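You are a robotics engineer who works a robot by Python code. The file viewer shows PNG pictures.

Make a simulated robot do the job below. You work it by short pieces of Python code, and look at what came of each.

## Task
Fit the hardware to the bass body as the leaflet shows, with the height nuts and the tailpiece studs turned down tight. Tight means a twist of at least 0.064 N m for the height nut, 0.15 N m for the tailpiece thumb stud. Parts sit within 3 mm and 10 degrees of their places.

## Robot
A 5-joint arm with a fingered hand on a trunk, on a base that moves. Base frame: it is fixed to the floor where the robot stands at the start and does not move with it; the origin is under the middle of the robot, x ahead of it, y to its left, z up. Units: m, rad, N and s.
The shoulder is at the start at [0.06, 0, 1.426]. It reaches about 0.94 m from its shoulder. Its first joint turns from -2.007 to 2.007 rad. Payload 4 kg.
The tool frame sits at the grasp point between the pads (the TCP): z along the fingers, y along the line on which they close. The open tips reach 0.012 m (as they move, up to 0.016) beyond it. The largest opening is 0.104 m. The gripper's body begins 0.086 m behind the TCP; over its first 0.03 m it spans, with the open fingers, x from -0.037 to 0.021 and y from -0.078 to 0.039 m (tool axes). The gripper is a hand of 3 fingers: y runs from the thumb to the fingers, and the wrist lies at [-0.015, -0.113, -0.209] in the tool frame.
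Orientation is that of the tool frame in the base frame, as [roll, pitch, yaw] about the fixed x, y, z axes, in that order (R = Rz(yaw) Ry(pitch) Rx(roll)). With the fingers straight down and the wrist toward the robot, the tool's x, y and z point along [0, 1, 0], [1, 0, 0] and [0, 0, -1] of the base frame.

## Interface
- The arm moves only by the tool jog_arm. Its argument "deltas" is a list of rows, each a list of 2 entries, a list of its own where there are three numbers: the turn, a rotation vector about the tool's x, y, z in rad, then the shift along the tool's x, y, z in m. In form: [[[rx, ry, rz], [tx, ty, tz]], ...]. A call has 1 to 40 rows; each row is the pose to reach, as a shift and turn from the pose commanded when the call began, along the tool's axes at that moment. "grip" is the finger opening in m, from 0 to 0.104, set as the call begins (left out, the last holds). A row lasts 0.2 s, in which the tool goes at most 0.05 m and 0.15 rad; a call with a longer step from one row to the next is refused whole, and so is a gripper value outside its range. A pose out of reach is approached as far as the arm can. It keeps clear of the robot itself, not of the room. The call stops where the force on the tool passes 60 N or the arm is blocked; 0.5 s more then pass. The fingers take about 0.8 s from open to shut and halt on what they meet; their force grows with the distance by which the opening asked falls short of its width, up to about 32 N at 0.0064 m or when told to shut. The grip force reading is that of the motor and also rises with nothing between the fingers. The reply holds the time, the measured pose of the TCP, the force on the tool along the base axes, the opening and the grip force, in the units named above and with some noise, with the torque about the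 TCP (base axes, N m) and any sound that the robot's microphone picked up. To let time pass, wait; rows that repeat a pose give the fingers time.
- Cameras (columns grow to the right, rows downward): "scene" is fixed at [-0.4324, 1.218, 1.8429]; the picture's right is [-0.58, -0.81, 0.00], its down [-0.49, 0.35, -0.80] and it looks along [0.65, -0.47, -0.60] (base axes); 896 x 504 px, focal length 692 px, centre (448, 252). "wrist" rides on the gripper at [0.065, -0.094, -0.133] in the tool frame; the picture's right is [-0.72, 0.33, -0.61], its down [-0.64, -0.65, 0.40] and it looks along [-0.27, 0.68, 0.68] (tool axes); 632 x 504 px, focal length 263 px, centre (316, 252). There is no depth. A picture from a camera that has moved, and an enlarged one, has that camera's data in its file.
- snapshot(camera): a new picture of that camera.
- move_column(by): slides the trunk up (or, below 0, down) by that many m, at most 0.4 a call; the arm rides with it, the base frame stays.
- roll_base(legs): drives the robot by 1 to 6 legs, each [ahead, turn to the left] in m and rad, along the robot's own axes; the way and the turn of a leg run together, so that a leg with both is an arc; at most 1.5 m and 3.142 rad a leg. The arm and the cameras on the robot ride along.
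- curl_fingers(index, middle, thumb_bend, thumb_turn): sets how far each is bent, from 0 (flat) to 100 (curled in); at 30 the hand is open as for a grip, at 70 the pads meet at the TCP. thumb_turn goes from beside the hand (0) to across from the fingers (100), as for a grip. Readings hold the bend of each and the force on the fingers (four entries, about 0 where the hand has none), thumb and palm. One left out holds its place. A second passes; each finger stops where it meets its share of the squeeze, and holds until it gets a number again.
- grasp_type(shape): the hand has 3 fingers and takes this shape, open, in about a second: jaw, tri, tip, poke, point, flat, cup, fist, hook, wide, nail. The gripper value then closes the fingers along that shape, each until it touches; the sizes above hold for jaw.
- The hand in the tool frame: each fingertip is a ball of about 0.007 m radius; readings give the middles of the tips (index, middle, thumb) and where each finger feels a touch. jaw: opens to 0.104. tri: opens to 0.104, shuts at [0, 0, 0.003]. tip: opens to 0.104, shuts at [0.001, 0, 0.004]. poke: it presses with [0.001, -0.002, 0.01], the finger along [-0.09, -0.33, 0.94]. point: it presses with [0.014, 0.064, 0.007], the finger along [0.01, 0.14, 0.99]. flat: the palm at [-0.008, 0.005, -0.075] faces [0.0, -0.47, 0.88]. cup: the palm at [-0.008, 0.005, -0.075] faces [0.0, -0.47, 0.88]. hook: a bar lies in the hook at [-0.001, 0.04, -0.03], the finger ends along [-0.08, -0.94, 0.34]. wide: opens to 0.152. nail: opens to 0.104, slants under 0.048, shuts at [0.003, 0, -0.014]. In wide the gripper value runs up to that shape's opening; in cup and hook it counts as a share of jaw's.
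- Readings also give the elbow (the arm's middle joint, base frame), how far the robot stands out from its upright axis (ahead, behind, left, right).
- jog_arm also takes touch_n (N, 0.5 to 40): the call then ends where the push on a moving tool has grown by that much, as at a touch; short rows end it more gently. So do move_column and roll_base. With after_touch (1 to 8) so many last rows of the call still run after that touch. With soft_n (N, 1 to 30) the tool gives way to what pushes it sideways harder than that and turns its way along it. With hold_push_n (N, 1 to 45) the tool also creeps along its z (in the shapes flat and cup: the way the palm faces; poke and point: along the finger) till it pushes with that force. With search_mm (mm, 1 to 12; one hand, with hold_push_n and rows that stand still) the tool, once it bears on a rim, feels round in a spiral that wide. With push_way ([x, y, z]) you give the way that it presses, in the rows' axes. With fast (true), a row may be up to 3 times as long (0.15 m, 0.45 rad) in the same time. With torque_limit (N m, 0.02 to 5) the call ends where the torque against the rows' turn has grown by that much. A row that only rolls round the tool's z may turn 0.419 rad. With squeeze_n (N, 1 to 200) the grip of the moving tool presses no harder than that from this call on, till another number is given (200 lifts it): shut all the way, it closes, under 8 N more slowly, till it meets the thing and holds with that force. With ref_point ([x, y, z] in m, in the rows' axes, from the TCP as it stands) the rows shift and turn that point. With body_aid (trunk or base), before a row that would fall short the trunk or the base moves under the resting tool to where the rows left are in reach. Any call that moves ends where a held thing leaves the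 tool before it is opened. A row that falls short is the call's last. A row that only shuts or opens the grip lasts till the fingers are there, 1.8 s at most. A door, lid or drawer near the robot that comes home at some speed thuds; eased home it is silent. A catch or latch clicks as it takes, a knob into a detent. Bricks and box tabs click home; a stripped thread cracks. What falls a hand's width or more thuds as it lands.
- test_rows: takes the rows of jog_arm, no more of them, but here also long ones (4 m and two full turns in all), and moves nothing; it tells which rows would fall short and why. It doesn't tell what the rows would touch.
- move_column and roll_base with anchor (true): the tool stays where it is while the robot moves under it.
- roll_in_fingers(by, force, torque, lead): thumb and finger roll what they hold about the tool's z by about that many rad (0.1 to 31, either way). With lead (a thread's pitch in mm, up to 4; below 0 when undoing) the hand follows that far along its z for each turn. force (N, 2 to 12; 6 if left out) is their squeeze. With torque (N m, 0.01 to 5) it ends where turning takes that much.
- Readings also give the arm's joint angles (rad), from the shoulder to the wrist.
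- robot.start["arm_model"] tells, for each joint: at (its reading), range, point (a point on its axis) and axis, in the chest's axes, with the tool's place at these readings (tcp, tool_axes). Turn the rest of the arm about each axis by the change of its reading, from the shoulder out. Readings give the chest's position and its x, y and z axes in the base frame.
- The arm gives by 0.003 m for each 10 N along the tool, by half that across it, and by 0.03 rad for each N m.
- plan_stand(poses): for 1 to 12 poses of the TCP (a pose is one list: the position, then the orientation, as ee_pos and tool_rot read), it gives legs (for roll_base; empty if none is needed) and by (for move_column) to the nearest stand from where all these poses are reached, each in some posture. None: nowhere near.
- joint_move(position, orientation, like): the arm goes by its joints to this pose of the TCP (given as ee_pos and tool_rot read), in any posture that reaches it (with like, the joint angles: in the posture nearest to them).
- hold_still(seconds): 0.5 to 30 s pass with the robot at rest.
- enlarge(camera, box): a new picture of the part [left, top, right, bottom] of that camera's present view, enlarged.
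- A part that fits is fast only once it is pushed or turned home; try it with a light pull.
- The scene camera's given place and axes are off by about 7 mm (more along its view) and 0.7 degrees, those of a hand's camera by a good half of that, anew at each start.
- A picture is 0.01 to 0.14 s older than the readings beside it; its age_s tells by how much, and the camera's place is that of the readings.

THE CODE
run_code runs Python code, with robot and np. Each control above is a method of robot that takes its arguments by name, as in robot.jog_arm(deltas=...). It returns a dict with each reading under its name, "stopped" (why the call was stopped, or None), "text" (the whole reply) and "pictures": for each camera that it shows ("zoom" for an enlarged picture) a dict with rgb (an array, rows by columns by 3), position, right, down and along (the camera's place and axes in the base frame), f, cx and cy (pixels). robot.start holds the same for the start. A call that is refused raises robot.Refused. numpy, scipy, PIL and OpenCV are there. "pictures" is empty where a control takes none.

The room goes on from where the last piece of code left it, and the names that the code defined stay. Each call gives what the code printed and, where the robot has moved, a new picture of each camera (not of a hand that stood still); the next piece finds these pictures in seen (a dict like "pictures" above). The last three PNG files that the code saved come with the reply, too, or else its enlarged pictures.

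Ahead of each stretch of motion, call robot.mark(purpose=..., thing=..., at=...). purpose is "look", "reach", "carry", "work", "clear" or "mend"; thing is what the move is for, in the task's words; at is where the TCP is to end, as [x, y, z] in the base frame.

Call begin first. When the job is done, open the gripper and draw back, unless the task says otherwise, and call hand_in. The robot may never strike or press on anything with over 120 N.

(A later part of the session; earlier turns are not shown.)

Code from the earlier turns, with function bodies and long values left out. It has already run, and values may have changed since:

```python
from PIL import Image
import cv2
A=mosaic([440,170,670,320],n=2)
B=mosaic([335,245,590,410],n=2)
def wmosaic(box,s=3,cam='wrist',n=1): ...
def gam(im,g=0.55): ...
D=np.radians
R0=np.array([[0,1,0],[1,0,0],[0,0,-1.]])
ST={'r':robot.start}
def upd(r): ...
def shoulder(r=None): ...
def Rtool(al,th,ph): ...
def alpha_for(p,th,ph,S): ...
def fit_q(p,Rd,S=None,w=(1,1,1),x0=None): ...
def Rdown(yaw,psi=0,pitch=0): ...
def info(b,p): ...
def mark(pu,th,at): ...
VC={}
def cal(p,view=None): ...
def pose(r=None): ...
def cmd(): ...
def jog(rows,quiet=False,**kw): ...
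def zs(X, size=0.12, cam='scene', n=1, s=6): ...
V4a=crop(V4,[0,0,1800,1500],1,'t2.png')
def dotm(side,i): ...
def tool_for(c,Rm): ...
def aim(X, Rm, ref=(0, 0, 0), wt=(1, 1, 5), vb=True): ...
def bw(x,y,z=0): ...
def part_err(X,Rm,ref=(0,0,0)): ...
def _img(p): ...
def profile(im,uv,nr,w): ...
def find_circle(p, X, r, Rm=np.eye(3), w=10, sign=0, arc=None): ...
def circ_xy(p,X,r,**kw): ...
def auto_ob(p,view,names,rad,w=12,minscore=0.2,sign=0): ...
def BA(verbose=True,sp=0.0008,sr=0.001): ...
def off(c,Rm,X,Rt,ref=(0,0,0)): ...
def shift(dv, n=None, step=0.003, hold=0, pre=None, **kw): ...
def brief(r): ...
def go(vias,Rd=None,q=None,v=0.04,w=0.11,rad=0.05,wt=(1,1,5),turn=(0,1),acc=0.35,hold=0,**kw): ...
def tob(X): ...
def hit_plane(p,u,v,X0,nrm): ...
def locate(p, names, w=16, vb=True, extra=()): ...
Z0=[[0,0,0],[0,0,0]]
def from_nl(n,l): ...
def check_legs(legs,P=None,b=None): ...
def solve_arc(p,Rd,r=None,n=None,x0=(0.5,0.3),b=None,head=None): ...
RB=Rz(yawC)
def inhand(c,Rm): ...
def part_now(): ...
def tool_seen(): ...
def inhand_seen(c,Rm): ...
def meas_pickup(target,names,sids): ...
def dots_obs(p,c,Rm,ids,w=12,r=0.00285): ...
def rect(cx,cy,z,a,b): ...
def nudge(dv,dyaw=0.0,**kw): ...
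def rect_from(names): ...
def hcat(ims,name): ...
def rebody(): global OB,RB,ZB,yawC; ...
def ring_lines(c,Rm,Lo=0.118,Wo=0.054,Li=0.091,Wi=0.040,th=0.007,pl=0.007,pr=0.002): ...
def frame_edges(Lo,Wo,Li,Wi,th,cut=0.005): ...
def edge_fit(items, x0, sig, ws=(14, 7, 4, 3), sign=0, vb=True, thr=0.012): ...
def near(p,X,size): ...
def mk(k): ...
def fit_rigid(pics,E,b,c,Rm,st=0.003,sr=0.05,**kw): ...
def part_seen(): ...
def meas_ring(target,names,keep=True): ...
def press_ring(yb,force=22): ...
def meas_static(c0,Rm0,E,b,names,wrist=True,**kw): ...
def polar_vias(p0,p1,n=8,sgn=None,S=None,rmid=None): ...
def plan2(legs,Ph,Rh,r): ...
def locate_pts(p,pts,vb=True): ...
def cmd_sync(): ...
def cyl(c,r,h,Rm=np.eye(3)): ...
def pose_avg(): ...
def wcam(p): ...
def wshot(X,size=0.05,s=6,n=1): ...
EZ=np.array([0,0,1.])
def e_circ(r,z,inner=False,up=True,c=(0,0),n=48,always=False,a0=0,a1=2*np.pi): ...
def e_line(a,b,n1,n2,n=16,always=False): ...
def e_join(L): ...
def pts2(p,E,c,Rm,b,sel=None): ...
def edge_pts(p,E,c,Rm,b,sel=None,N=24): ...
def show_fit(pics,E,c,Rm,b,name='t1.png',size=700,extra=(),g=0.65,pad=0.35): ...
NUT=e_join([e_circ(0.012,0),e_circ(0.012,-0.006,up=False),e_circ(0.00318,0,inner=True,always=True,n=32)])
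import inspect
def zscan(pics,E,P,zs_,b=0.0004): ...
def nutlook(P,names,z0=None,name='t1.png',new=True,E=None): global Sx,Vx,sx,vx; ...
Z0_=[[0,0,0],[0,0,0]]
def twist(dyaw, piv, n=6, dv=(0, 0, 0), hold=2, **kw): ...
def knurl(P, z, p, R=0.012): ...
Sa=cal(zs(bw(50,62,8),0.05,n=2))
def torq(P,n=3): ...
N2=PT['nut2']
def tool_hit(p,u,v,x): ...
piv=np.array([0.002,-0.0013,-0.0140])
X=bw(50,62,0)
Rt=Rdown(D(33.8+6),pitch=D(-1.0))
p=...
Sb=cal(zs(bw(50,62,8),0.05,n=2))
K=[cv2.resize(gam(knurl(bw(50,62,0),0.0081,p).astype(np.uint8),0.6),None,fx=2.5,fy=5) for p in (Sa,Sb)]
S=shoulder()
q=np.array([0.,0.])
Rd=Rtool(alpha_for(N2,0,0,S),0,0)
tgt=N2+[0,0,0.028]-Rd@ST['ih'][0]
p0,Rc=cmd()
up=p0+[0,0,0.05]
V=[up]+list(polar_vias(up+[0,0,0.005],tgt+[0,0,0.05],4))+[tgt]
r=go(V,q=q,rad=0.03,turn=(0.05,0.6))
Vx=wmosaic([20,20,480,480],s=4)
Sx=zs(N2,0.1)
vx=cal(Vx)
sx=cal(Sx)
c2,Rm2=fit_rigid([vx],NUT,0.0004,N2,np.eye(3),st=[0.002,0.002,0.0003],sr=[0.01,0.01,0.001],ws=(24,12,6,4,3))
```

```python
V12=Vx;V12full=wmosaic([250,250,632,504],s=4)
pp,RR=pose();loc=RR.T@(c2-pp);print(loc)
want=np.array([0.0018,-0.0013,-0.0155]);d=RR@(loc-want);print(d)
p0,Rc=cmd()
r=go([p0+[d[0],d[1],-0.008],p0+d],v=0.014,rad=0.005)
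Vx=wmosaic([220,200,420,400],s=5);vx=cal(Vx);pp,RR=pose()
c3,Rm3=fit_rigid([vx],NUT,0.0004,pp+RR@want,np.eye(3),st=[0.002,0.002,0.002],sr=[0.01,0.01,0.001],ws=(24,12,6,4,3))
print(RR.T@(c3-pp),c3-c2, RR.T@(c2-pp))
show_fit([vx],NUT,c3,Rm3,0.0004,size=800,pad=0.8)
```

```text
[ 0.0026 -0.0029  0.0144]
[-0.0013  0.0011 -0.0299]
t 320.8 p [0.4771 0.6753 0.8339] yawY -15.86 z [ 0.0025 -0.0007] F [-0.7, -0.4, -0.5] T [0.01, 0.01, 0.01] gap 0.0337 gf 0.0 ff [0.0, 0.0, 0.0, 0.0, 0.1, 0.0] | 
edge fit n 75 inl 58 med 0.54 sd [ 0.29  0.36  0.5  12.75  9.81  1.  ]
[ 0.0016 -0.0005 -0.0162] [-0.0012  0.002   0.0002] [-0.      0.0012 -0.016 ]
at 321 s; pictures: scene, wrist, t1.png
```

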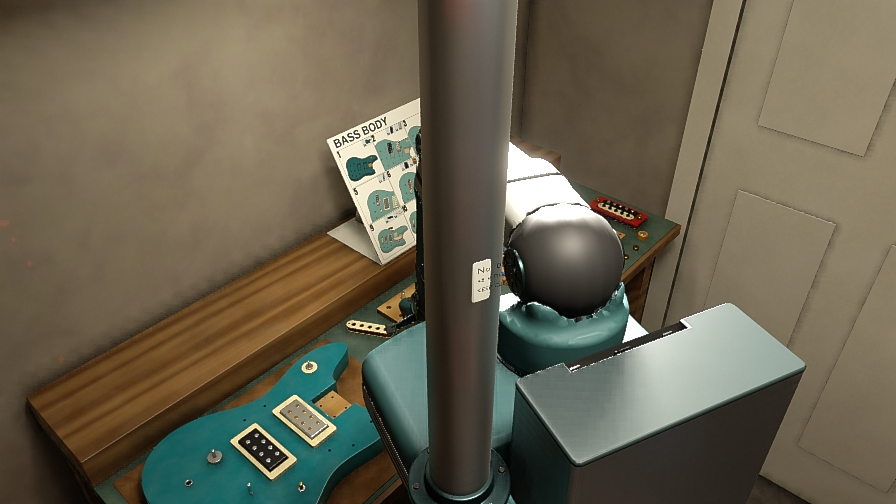

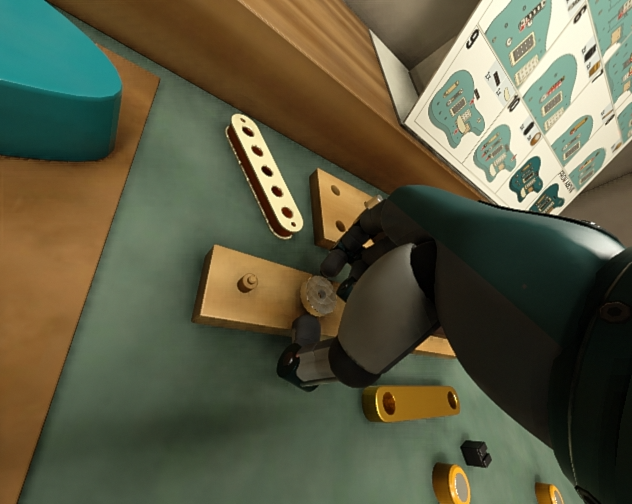

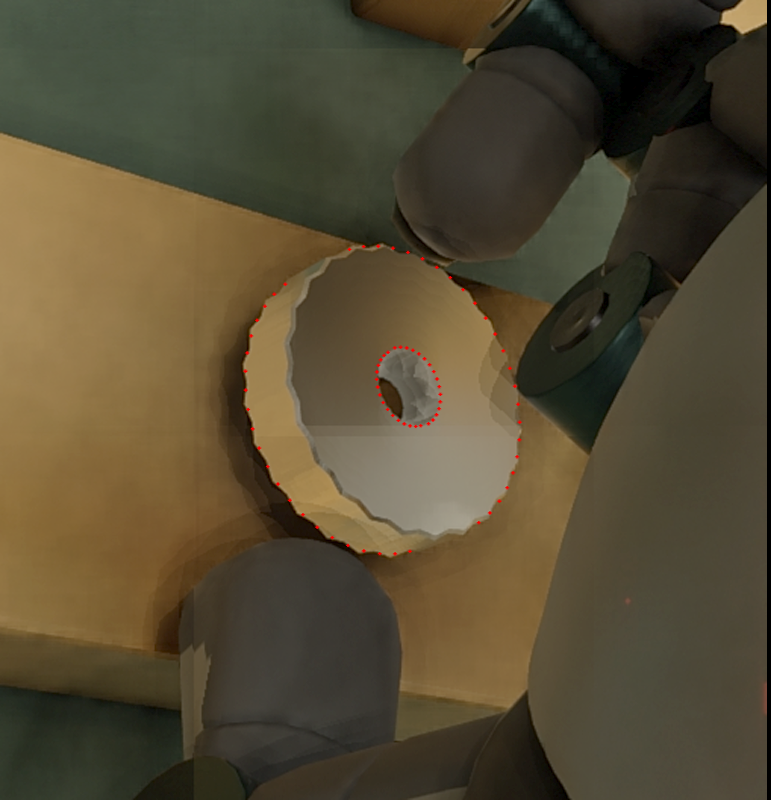

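```python
r=jog([Z0_]*4,grip=0.0,squeeze_n=7);print(r['fingertips'])
mark('carry','height nut',bw(-50,62,-3))
r=shift([0,0,0.016],n=3)
Vx=wmosaic([220,200,420,400],s=5);vx=cal(Vx);pp,RR=pose()
c3,Rm3=fit_rigid([vx],NUT,0.0004,pp+RR@np.array([0.0018,-0.0012,-0.016]),np.eye(3),st=[0.001,0.001,0.001],sr=[0.1,0.1,0.001],ws=(24,12,6,4,3))
print(RR.T@(c3-pp),RR.T@Rm3[:,2])
show_fit([vx],NUT,c3,Rm3,0.0004,size=800,pad=0.8)
```

```text
t 322.8 p [0.477  0.6753 0.8339] yawY -15.86 z [ 0.0044 -0.0013] F [-0.3, -0.5, -0.7] T [-0.04, 0.0, -0.01] gap 0.0175 gf 7.2 ff [7.2, 0.0, 0.0, 0.1, 7.7, 0.0] | mean force: [-0.12, 0.02, 0.14] / touch: [[0.003, 0.011, -0.0134], -, [0.0031, -0.0125, -0.0154]]
[[0.0031, 0.0163, -0.0128], [-0.0084, -0.0038, -0.0576], [0.0029, -0.0185, -0.0151]]
t 323.8 p [0.4773 0.6749 0.8491] yawY -15.86 z [ 0.0044 -0.0013] F [1.0, 0.7, 0.0] T [0.0, 0.01, 0.01] gap 0.0173 gf 6.9 ff [7.3, 0.0, 0.0, 0.0, 7.5, 0.0] | touch: [[0.003, 0.011, -0.0124], -, [0.0038, -0.0122, -0.0148]]
edge fit n 57 inl 48 med 0.57 sd [ 0.51  0.53  0.77 17.04 18.22  1.  ]
[ 0.0024 -0.0001 -0.0167] [-0.0208  0.0373 -0.9991]
at 324 s; pictures: scene, wrist, t1.png
```

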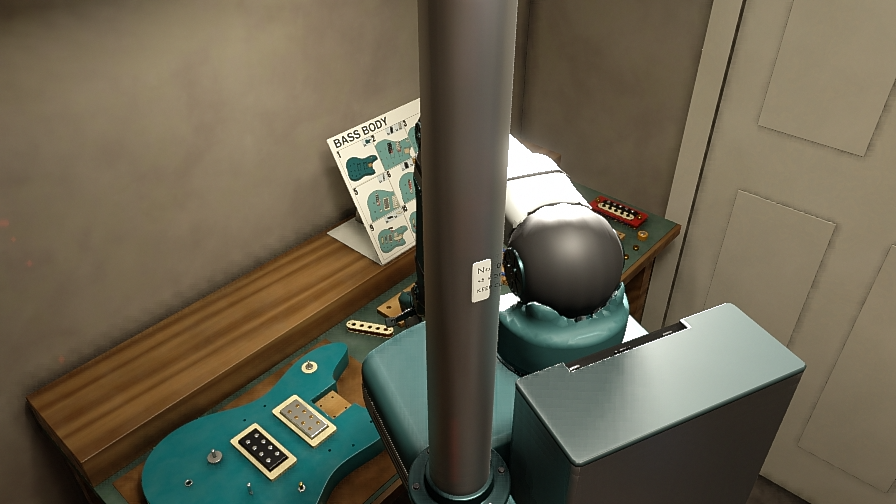

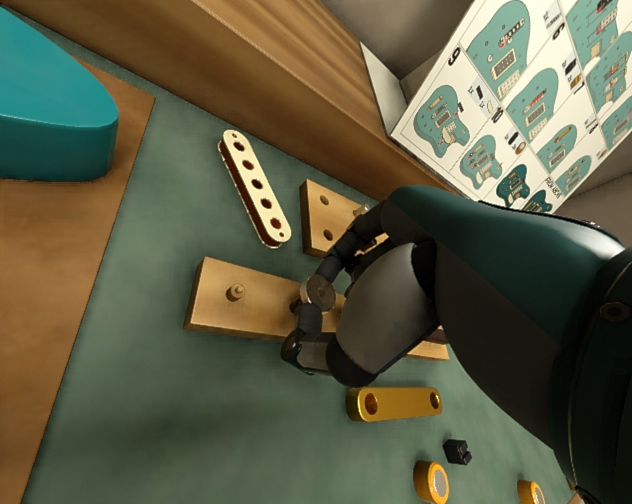

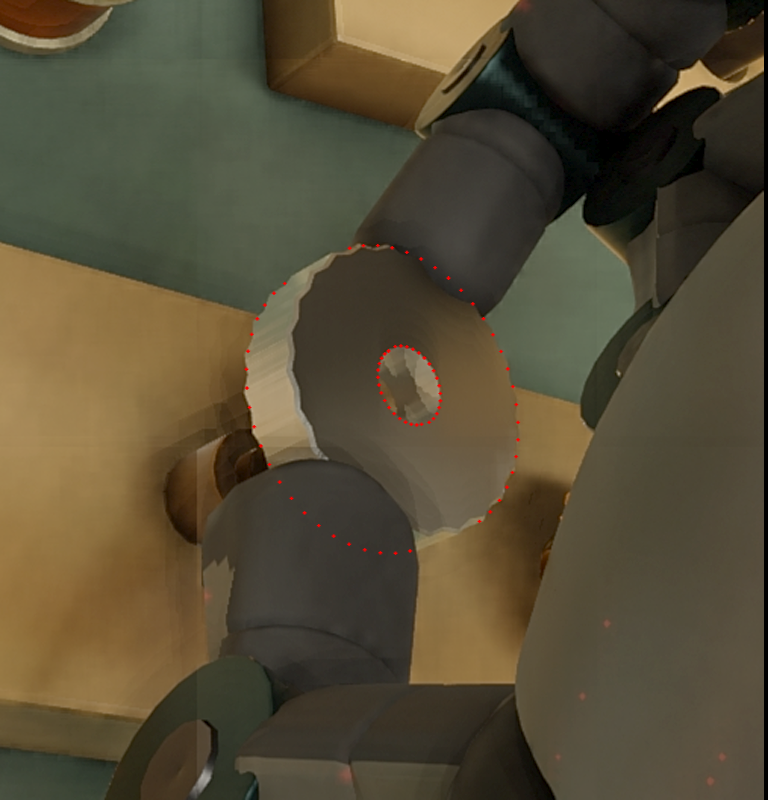

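```python
ST['ih']=(np.array([0.0027,-0.0006,-0.0173]),R0.T)
PN=bw(-50,62,0);S=shoulder()
Rd=Rtool(alpha_for(PN,0,0,S),0,0);tgt=bw(-50,62,33.5)-Rd@ST['ih'][0]
p0,Rc=cmd();up=p0+[0,0,0.055]
V=[up]+list(polar_vias(up,tgt+[0,0,0.025],4))+[tgt]
r=go(V,q=[0,0],rad=0.025)
def nut_over(P,names):
    global Vx,Sx,vx,sx
    Vx=wmosaic([20,20,600,504],s=4);Sx=zs(P+EZ*0.025,0.08)
    vx=locate(Vx,names);sx=cal(Sx)
    c,Rm=part_seen();print('by the hand',tob(c))
    c2,Rm2=fit_rigid([vx],NUT,0.0004,c,np.eye(3),st=[0.002,0.002,0.0003],sr=[0.05,0.05,0.001],ws=(16,8,5,3))
    print('seen',tob(c2),Rm2[:,2]@RB)
    show_fit([vx,sx],NUT,c2,Rm2,0.0004,extra=cyl(P+EZ*0.0245,0.0028,0.0245),size=800,pad=0.25)
    return c2
c2=nut_over(PN,['buF','buN','pg1','pg2','pg3','th1','th2'])
```

```text
t 327.3 p [0.2993 1.0926 0.8788] yawY 37.94 z [-0.0041 -0.0006] F [-0.2, 0.5, 0.7] T [0.0, -0.01, -0.01] gap 0.0173 gf 7.1 ff [7.1, 0.1, 0.0, 0.0, 7.0, 0.0] | touch: [[0.0033, 0.0106, -0.0133], -, [0.0037, -0.0118, -0.0149]]
  miss pg1
  miss pg2
  miss pg3
  miss th1
  locate [ 0.35 -0.3   1.55 -0.38 -0.43 -0.07] res [-0.4  0.2  0.2 -0.1  0.4 -0. ]
by the hand [-49.9659  61.0943  32.9079]
edge fit n 59 inl 55 med 0.45 sd [ 0.53  0.09  0.58 14.97 12.16  1.  ]
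seen [-49.6723  61.2777  32.7274] [0.0626 0.0153 0.9979]
at 327 s; pictures: scene, wrist, t1.png
```

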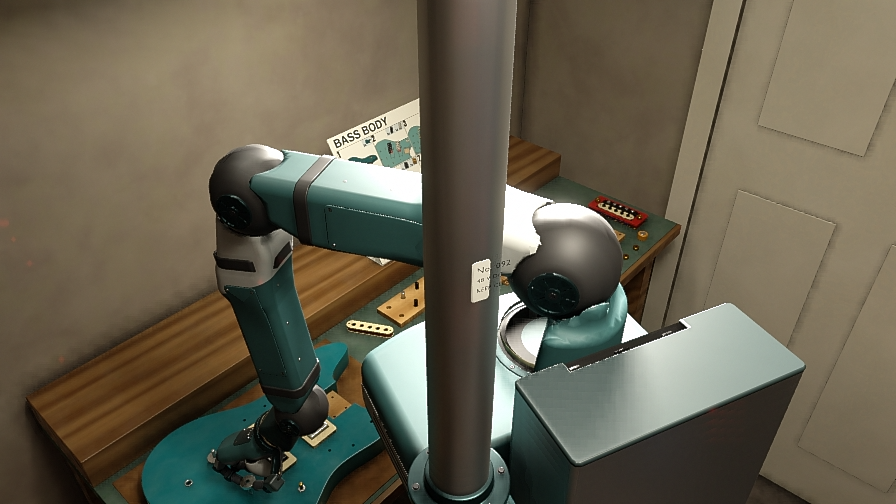

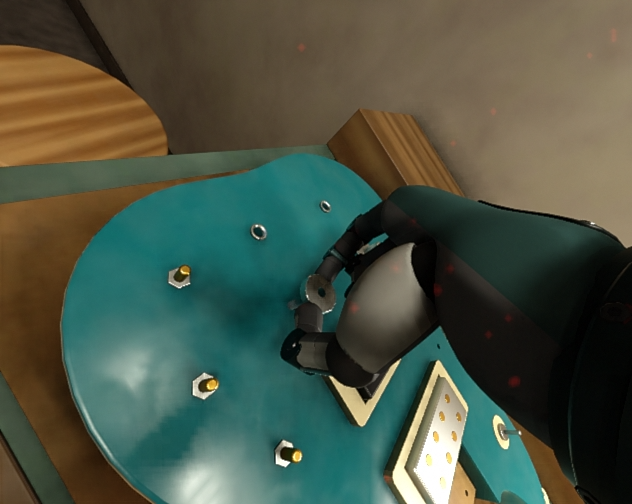

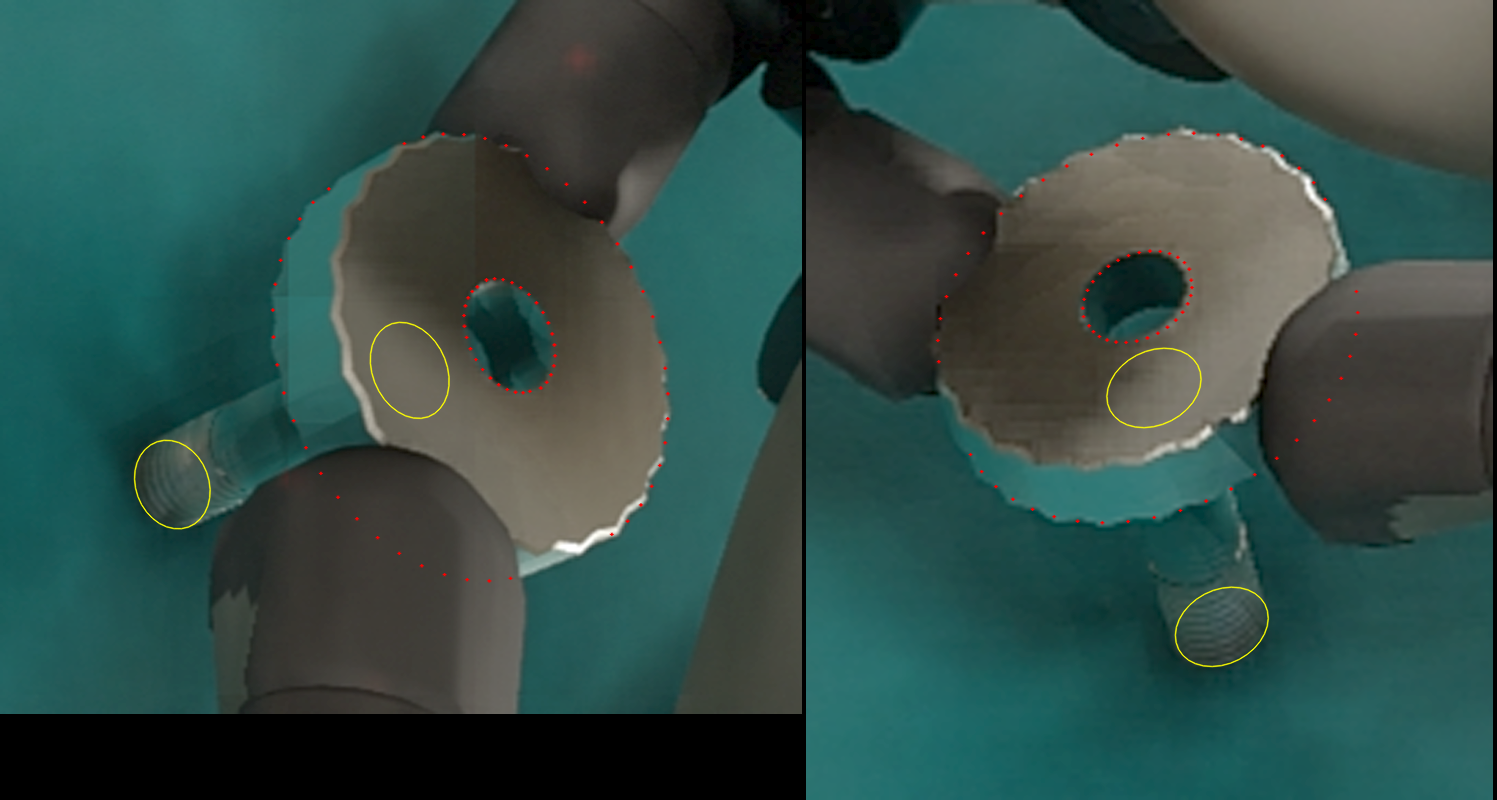

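```python
V13=Vx;v13=vx;S13=zs(bw(-100,60,10),0.2)
r=shift([0,0,-0.0215],step=0.003,pre=RB@np.array([0.0,0.0009,0]),touch_n=2.5)
NN=['buF','buN','th2']
z=nutlook(PN,NN)
```

```text
t 329.6 p [0.2997 1.0941 0.8603] yawY 37.94 z [-0.0037  0.0022] F [0.1, -1.6, -2.6] T [0.0, -0.03, 0.02] gap 0.0166 gf 6.5 ff [6.9, 0.0, 0.1, 0.0, 8.2, 0.1] STOPPED: stopped in row 8: the force on the tool changed by as much as was asked; the commanded pose now lies on the row's line, as far along as the tool got | touch: [[0.003, 0.0116, -0.0131], -, [0.0041, -0.0127, -0.0147]] / stopped in row 8: the force on the tool changed by as much as was asked; the commanded pose now lies on the row's line, as far along as the tool got
  miss th2
  locate [ 0.4   0.73  0.13  0.09  0.08 -0.03] res [-0.2  0.3  0.2 -0.4]
top z mm wrist 11.899999999999984 scene 11.999999999999982 tcp [-49.3199  60.0467  -3.4412]
at 330 s; pictures: scene, wrist, t1.png
```

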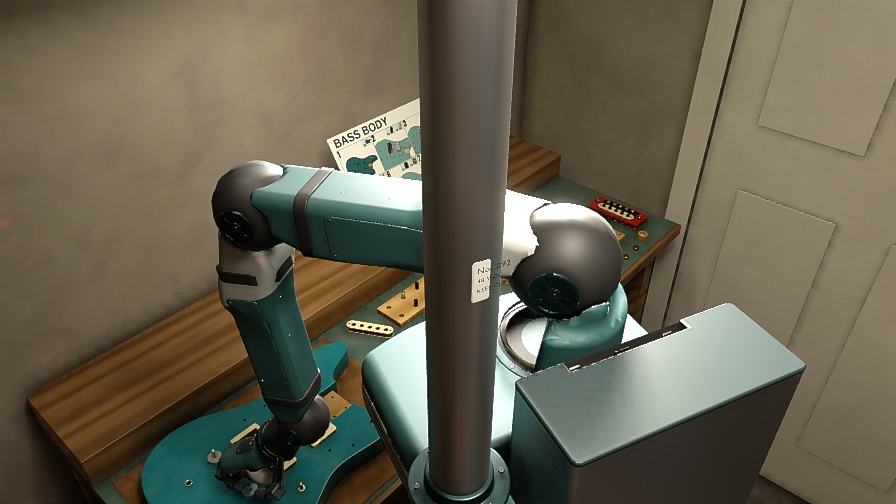

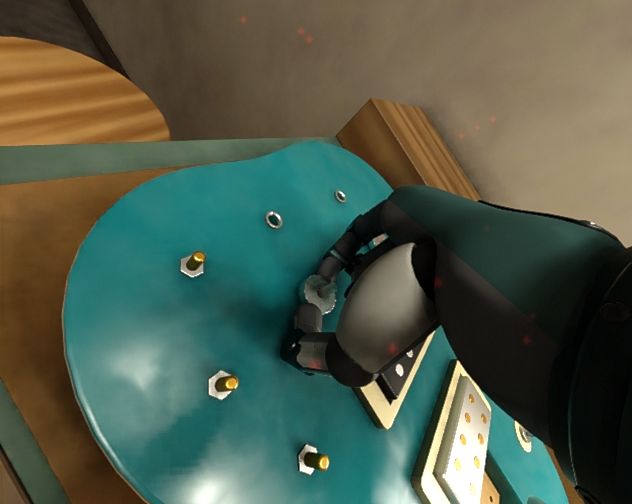

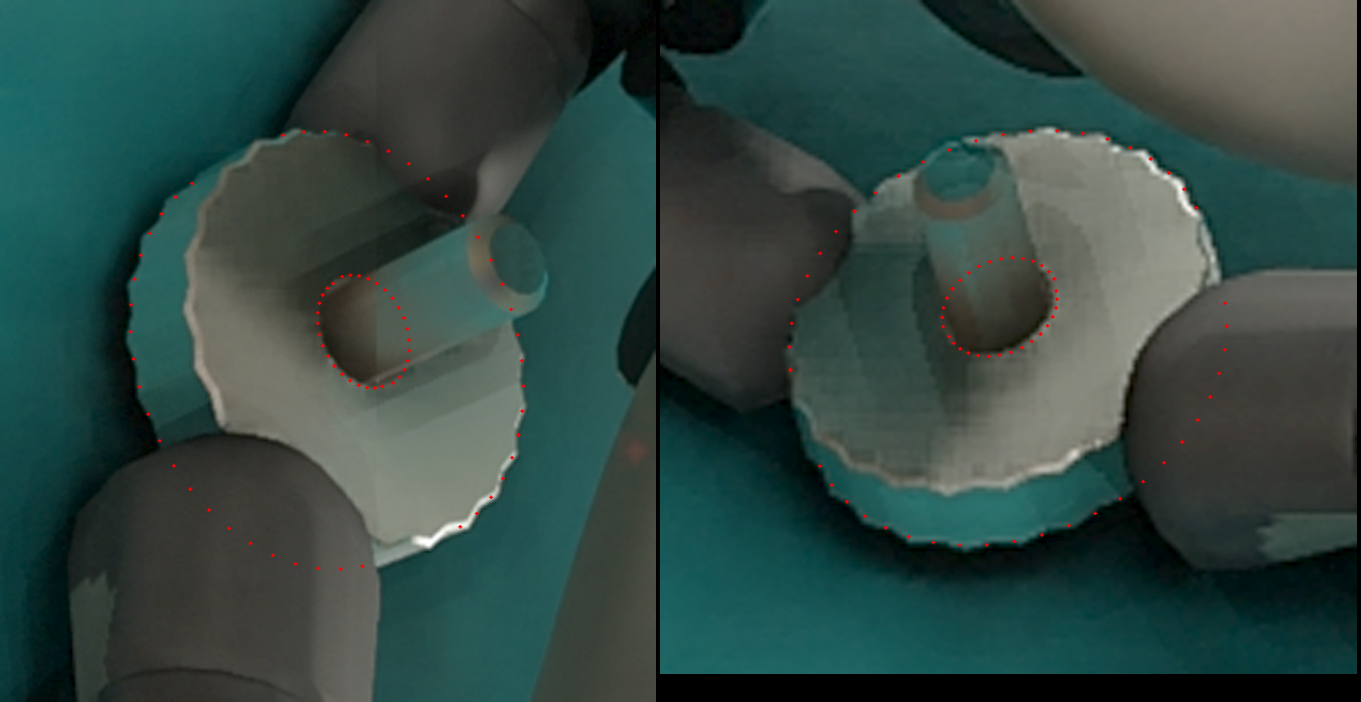

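```python
mark('work','height nut',bw(-50,62,-4))
r=shift([0,0,-0.0018],n=1,pre=[0,-0.0003,0])
r=upd(robot.roll_in_fingers(by=18.85,force=6,torque=0.08,lead=0.2));brief(r);print(r['fingertips'])
z=nutlook(PN,NN)
```

```text
t 330.1 p [0.2991 1.0942 0.8597] yawY 37.94 z [-0.0025  0.0006] F [-3.2, -0.8, 0.2] T [0.01, -0.03, 0.03] gap 0.0170 gf 7.0 ff [7.0, 0.0, 0.1, 0.1, 9.0, 0.0] | touch: [[0.0031, 0.0107, -0.0136], -, [0.0048, -0.0127, -0.0145]]
t 389.4 p [0.2988 1.0936 0.8582] yawY 37.94 z [-0.0025  0.0006] F [0.5, -0.4, 0.0] T [-0.04, -0.02, -0.02] gap 0.0254 gf 0.0 ff [0.0, 0.0, 0.0, 0.0, 0.0, 0.0] | fingers rolled: 18.745 / strokes: 30
[[0.0054, 0.0198, -0.014], [-0.0096, -0.0021, -0.0507], [0.0011, -0.0215, -0.0155]]
  miss th2
  locate [ 0.31 -0.09  0.13 -0.01 -0.04 -0.1 ] res [-0.   0.1  0.1 -0.1]
top z mm wrist 8.099999999999993 scene 8.299999999999992 tcp [-48.3044  59.8452  -5.6512]
at 389 s; pictures: scene, wrist, t1.png
```

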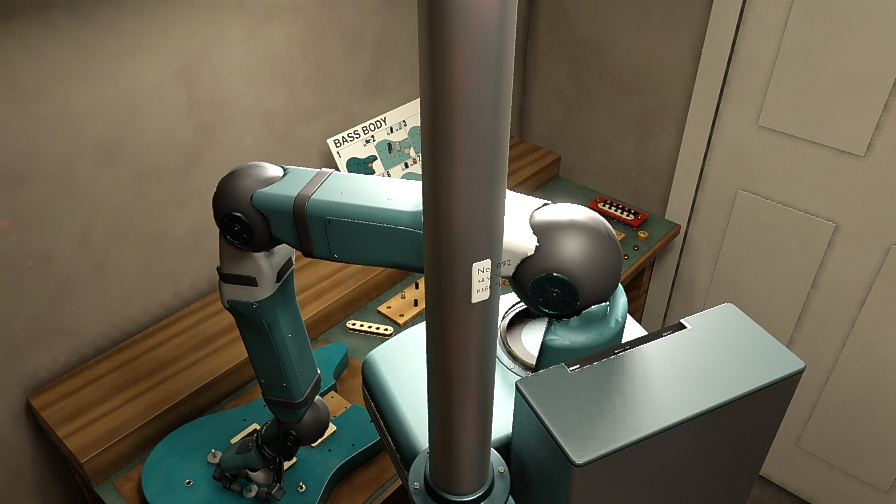

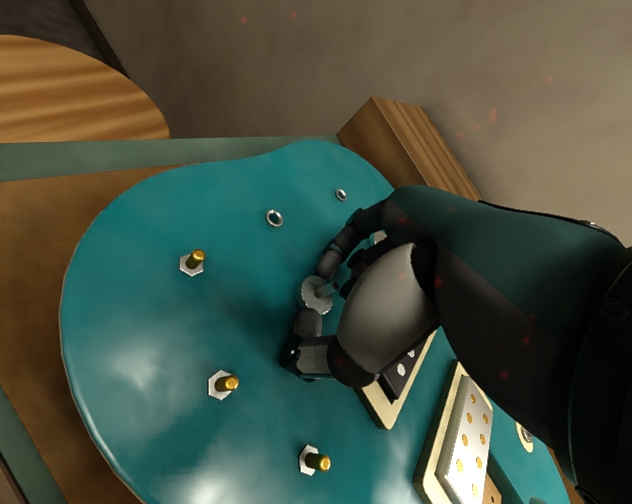

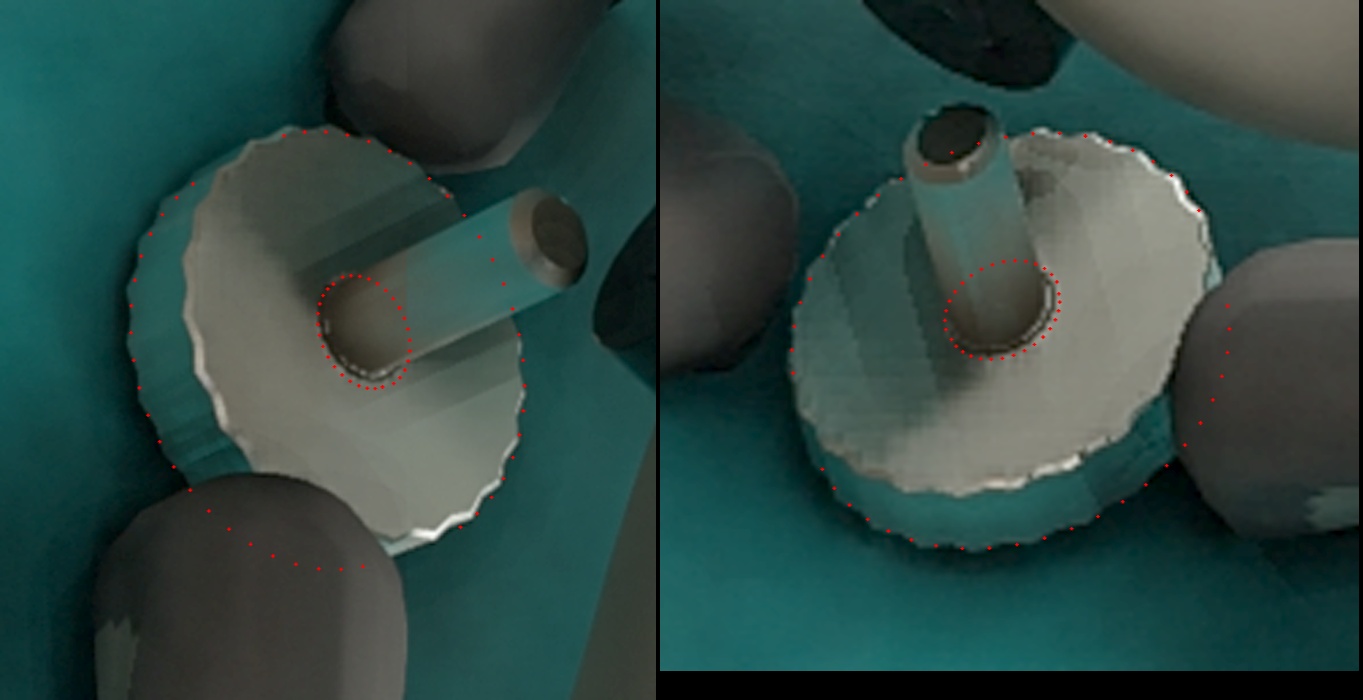

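```python
r=upd(robot.roll_in_fingers(by=1.6,force=7,torque=0.08,lead=0.1));brief(r);print(r['fingertips'])
z=nutlook(PN,NN);Va=vx
```

```text
t 404.1 p [0.2987 1.0935 0.8581] yawY 37.94 z [-0.0041 -0.0006] F [0.0, -0.1, 0.7] T [-0.02, 0.05, -0.01] gap 0.0248 gf 0.1 ff [0.0, 0.1, 0.1, 0.1, 0.0, 0.1] | mean force: [0.0, -2.27, 0.24] / fingers rolled: 1.588 / strokes: 6
[[0.0088, 0.0195, -0.0142], [-0.0096, -0.0021, -0.0507], [-0.0044, -0.0193, -0.0146]]
  miss th2
  locate [ 0.24 -0.1   0.15 -0.01 -0.05 -0.12] res [ 0.1  0.1  0.  -0.1]
top z mm wrist 7.899999999999991 scene 7.999999999999991 tcp [-48.4095  59.7301  -5.6292]
at 404 s; pictures: scene, wrist, t1.png
```

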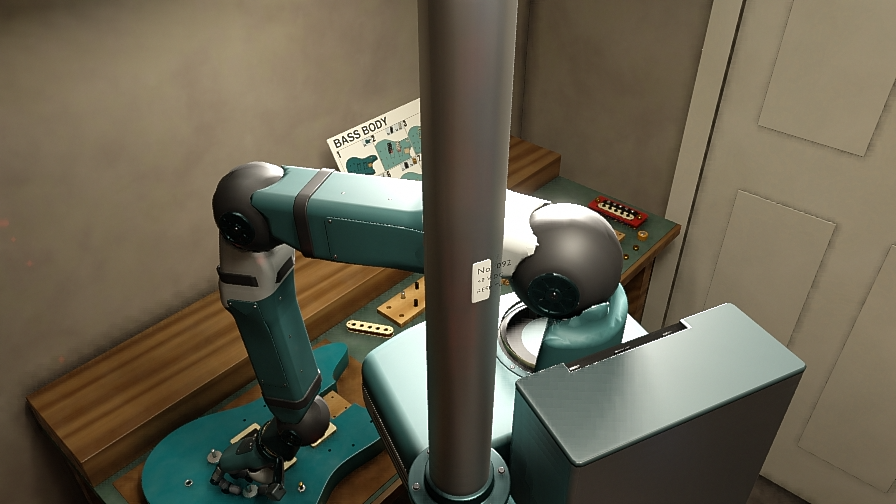

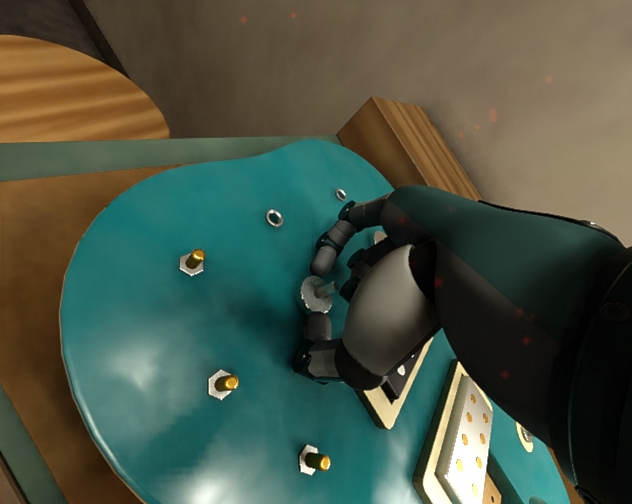

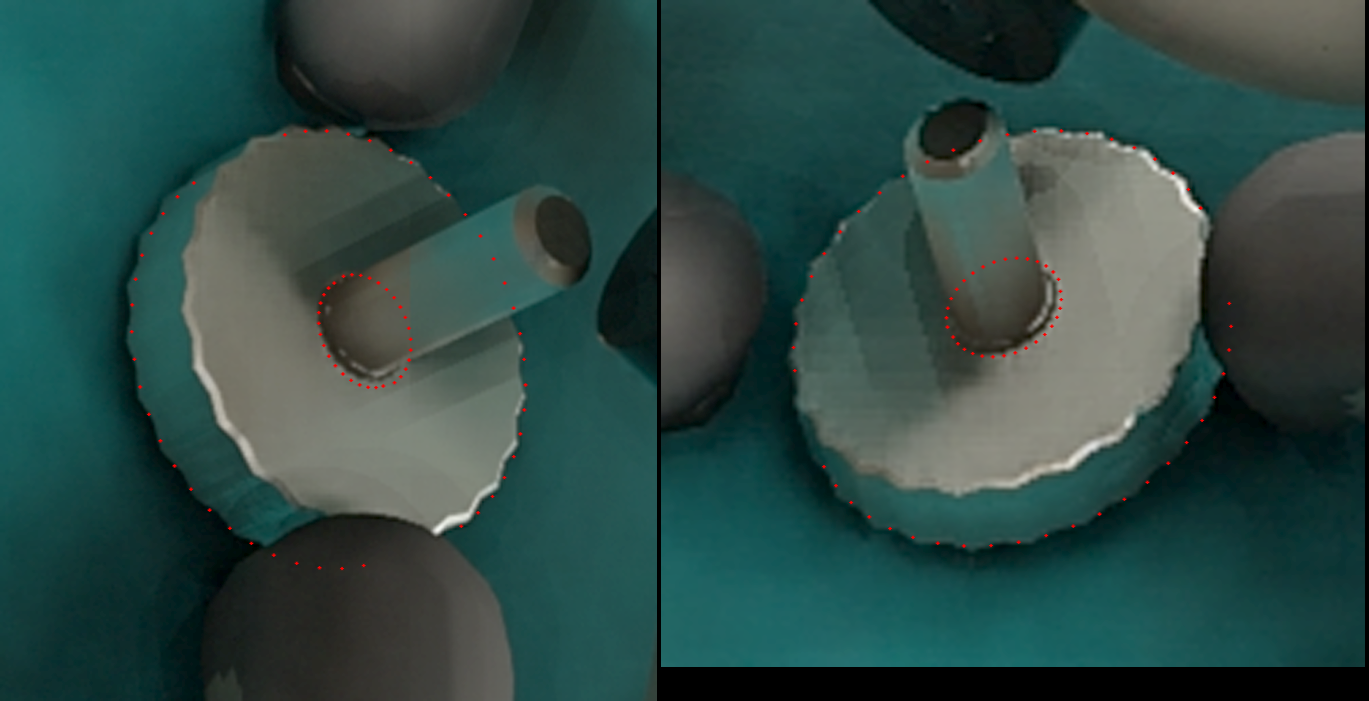

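```python
def wind(P,piv,dyaw,dz,pitch=0,**kw):
    # with open fingers: put the tool point piv over P, dz higher than now, turned back by dyaw from upright
    p0,Rc=cmd();S=shoulder();ps,Rs=tool_seen();piv=np.array(piv)
    X=P+(p0-ps);X[2]=(p0+Rc@piv)[2]+dz
    R_=Rtool(alpha_for(p0,0,0,S),0,0);yaw=np.arctan2(R_[1,1],R_[0,1])
    Rt=Rdown(yaw+dyaw,pitch=pitch);p=X-Rt@piv
    for k in range(3):
        q,e=fit_q(p,Rt,S,(1,1,30));Rf=Rtool(alpha_for(p,q[0],q[1],S),*q);p=X-Rf@piv
    print(np.round((p-p0)*1000,1),np.degrees(q))
    return go([p],q=q,w=0.11,**kw)
r=wind(PN,(0.002,-0.001,-0.0115),D(6),0.0013,pitch=D(-1),grip=0.032)
r=jog([Z0_]*3,grip=0.0,squeeze_n=11);print(r['fingertips'])
Sa=cal(zs(PN+EZ*0.008,0.05,n=2))
r=twist(D(-13),(0.002,-0.001,-0.0115),n=7,torque_limit=0.14);print(r['fingertips'],tob(pose()[0]))
torq(PN+EZ*0.008,2)
Sb=cal(zs(PN+EZ*0.008,0.05,n=2))
K=[cv2.resize(gam(knurl(PN,0.0080,p).astype(np.uint8),0.6),None,fx=2.5,fy=5) for p in (Sa,Sb)]
Image.fromarray(np.vstack(K)).save('t2.png')
```

```text
[0.7 0.5 1.5] [-0.6889 -6.8893]
t 405.1 p [0.3018 1.0952 0.8611] yawY 43.97 z [ 0.0539 -0.0507] F [0.4, -0.3, -0.1] T [0.02, 0.03, 0.01] gap 0.0318 gf 0.1 ff [0.0, 0.0, 0.1, 0.0, 0.0, 0.0] | 
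t 406.6 p [0.3013 1.094  0.863 ] yawY 43.86 z [ 0.0538 -0.0494] F [-0.1, -1.2, 4.7] T [0.03, 0.04, -0.01] gap 0.0165 gf 11.3 ff [11.4, 0.1, 0.1, 0.1, 13.1, 0.1] | mean force: [0.17, -0.28, 1.28] / touch: [[0.0021, 0.0106, -0.0095], -, [0.003, -0.0132, -0.0098]]
[[0.003, 0.0146, -0.0128], [-0.0093, -0.0043, -0.0532], [0.0024, -0.0175, -0.0144]]
last row [ 1.45  9.03 12.97] [ 1.68 -0.56  0.2 ]
t 408.6 p [0.2982 1.0952 0.8623] yawY 31.15 z [-0.0582  0.0606] F [0.3, -5.0, 5.8] T [0.03, -0.02, 0.11] gap 0.0166 gf 10.8 ff [13.2, 0.1, 0.0, 0.0, 17.7, 0.0] | mean force: [0.51, -5.84, 5.91] / touch: [[0.0013, 0.0104, -0.0084], -, [0.0009, -0.0132, -0.0094]]
[[0.003, 0.0146, -0.0128], [-0.0093, -0.0026, -0.0582], [-0.0005, -0.018, -0.0148]] [-49.6448  60.7367  -2.4388]
twist about the thread [0.077 0.096] mean 0.086 F [-0.27 -4.96  6.37]
at 410 s; pictures: scene, wrist, t2.png
```

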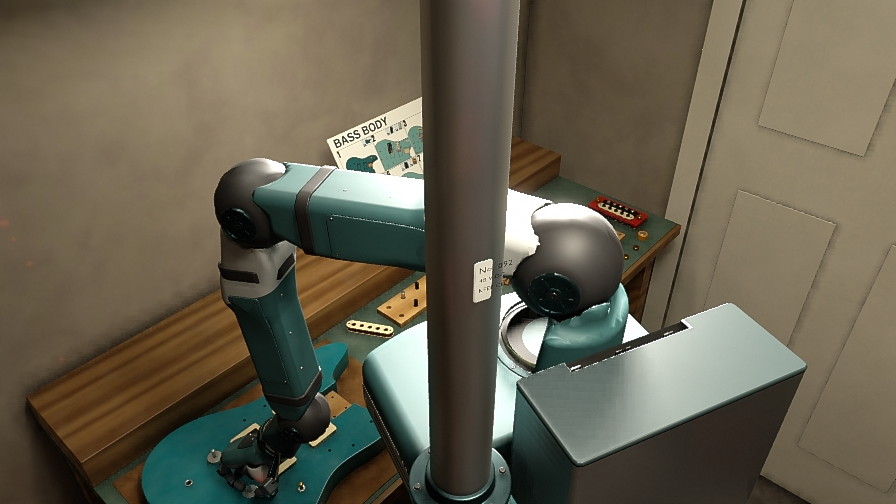

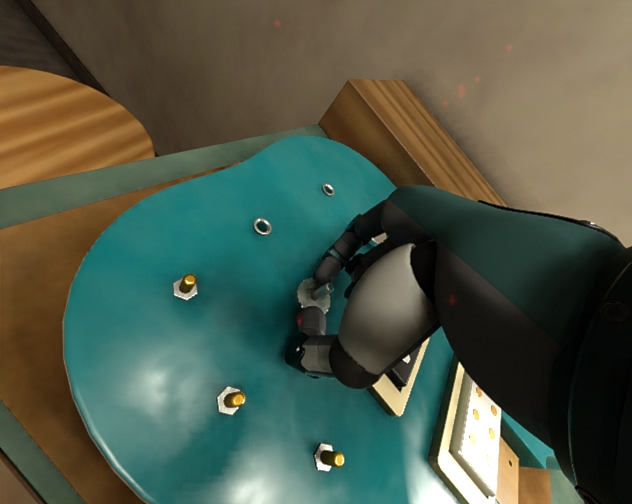

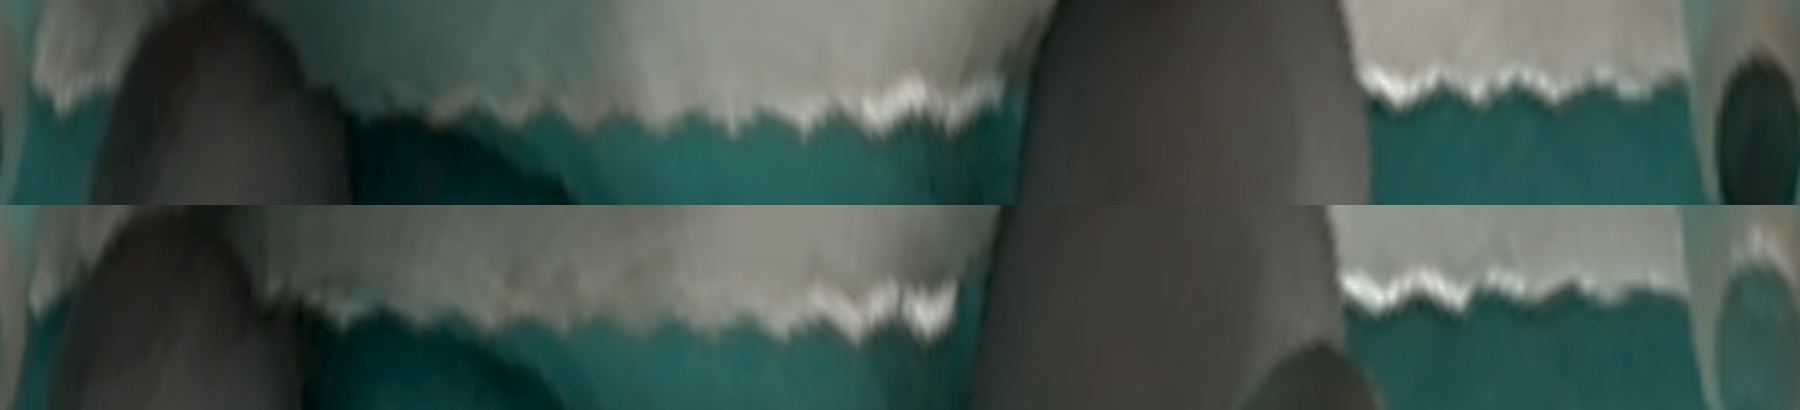

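```python
r=twist(D(-3),(0.002,-0.001,-0.0095),n=2,dv=(0,-0.0006,0),torque_limit=0.08);print(r['fingertips'],tob(pose()[0]))
torq(PN+EZ*0.008,2)
Sc=cal(zs(PN+EZ*0.008,0.05,n=2))
K=[cv2.resize(gam(knurl(PN,0.0080,p).astype(np.uint8),0.6),None,fx=2.5,fy=5) for p in (Sa,Sb,Sc)]
Image.fromarray(np.vstack(K)).save('t2.png')
```

```text
last row [0.05 2.07 2.98] [-0.22 -0.41  0.03]
t 410.6 p [0.2979 1.0954 0.8625] yawY 28.07 z [-0.0755  0.0943] F [0.1, -3.3, 6.0] T [0.03, 0.03, 0.15] gap 0.0165 gf 11.0 ff [12.8, 0.1, 0.0, 0.0, 15.0, 0.1] | mean force: [1.21, -3.29, 5.37] / touch: [[0.0014, 0.0101, -0.0078], -, [0.0009, -0.0128, -0.0077]]
[[0.003, 0.0146, -0.0128], [-0.0089, -0.0025, -0.059], [0.0021, -0.0179, -0.0142]] [-49.6329  59.453   -2.3723]
twist about the thread [0.098 0.068] mean 0.083 F [ 0.52 -2.68  5.66]
at 412 s; pictures: scene, wrist, t2.png
```

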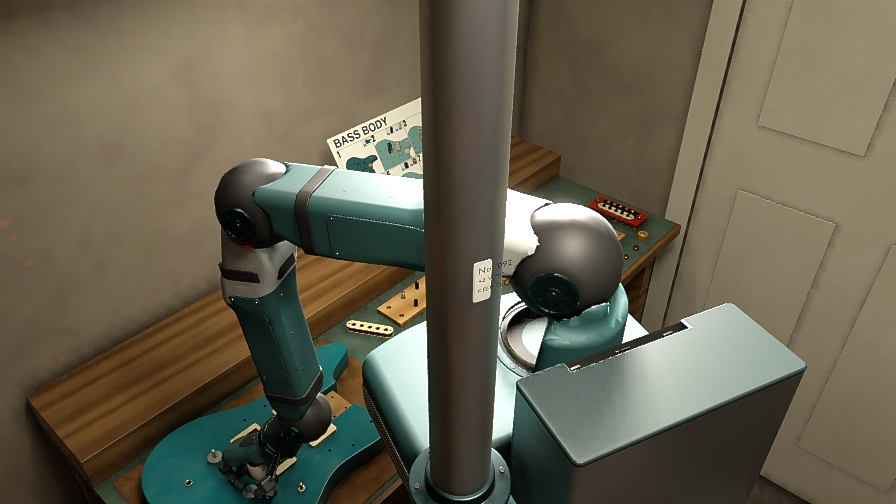

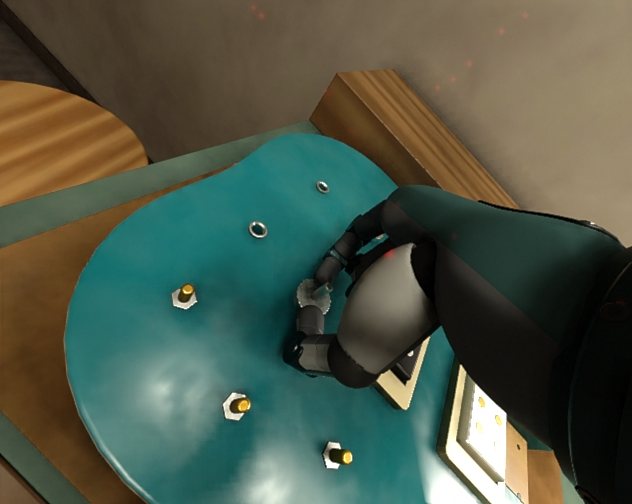

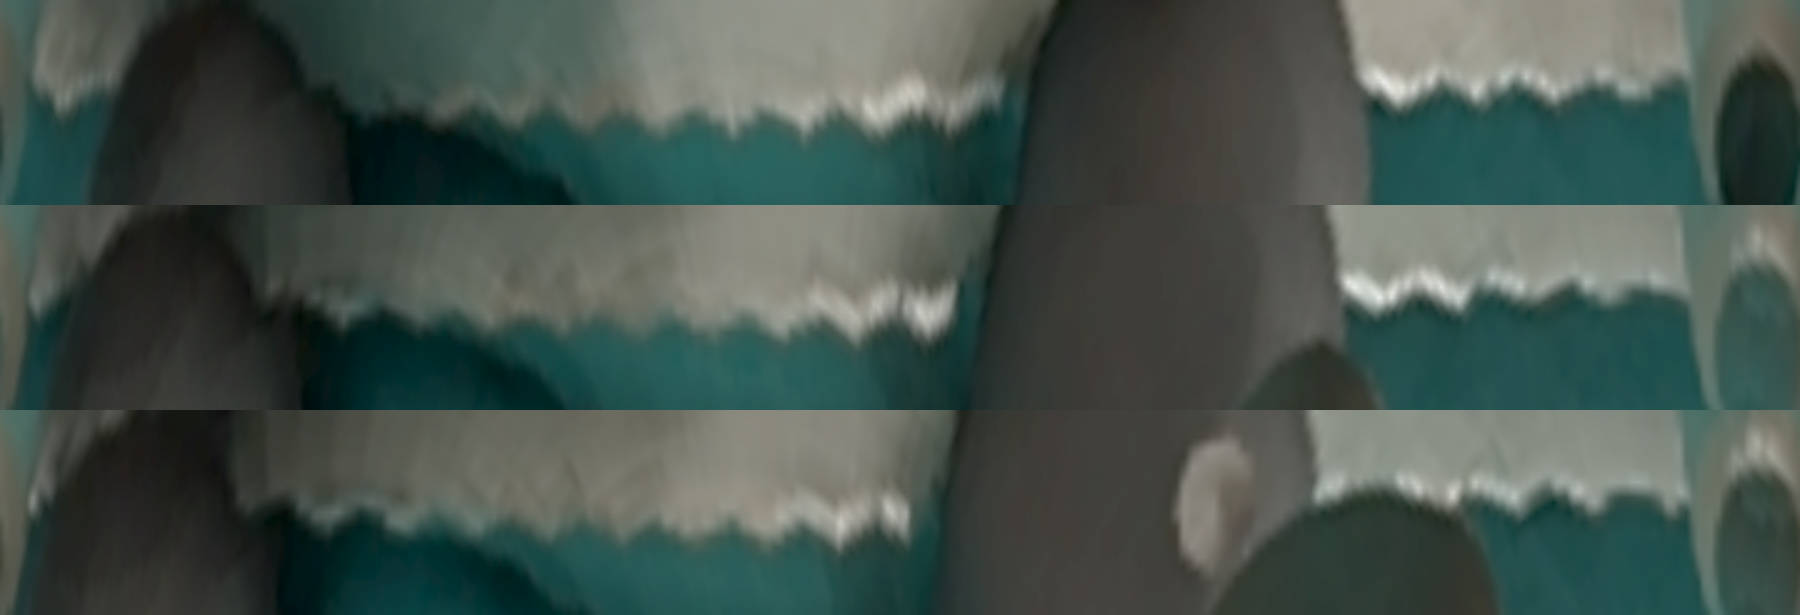

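```python
Image.fromarray(gam(B['rgb'],0.7)).save('t1.png')
Image.fromarray(gam(A['rgb'],0.7)).save('t2.png')
Image.fromarray(gam(V4a['rgb'],0.7)).save('t3.png')
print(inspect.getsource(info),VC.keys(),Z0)
```

```text
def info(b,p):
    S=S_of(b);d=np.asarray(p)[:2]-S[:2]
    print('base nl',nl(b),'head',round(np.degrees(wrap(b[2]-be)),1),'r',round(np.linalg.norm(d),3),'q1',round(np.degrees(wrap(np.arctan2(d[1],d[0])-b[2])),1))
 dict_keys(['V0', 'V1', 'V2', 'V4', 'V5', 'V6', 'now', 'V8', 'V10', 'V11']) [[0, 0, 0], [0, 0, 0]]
at 412 s; pictures: t1.png, t2.png, t3.png
```

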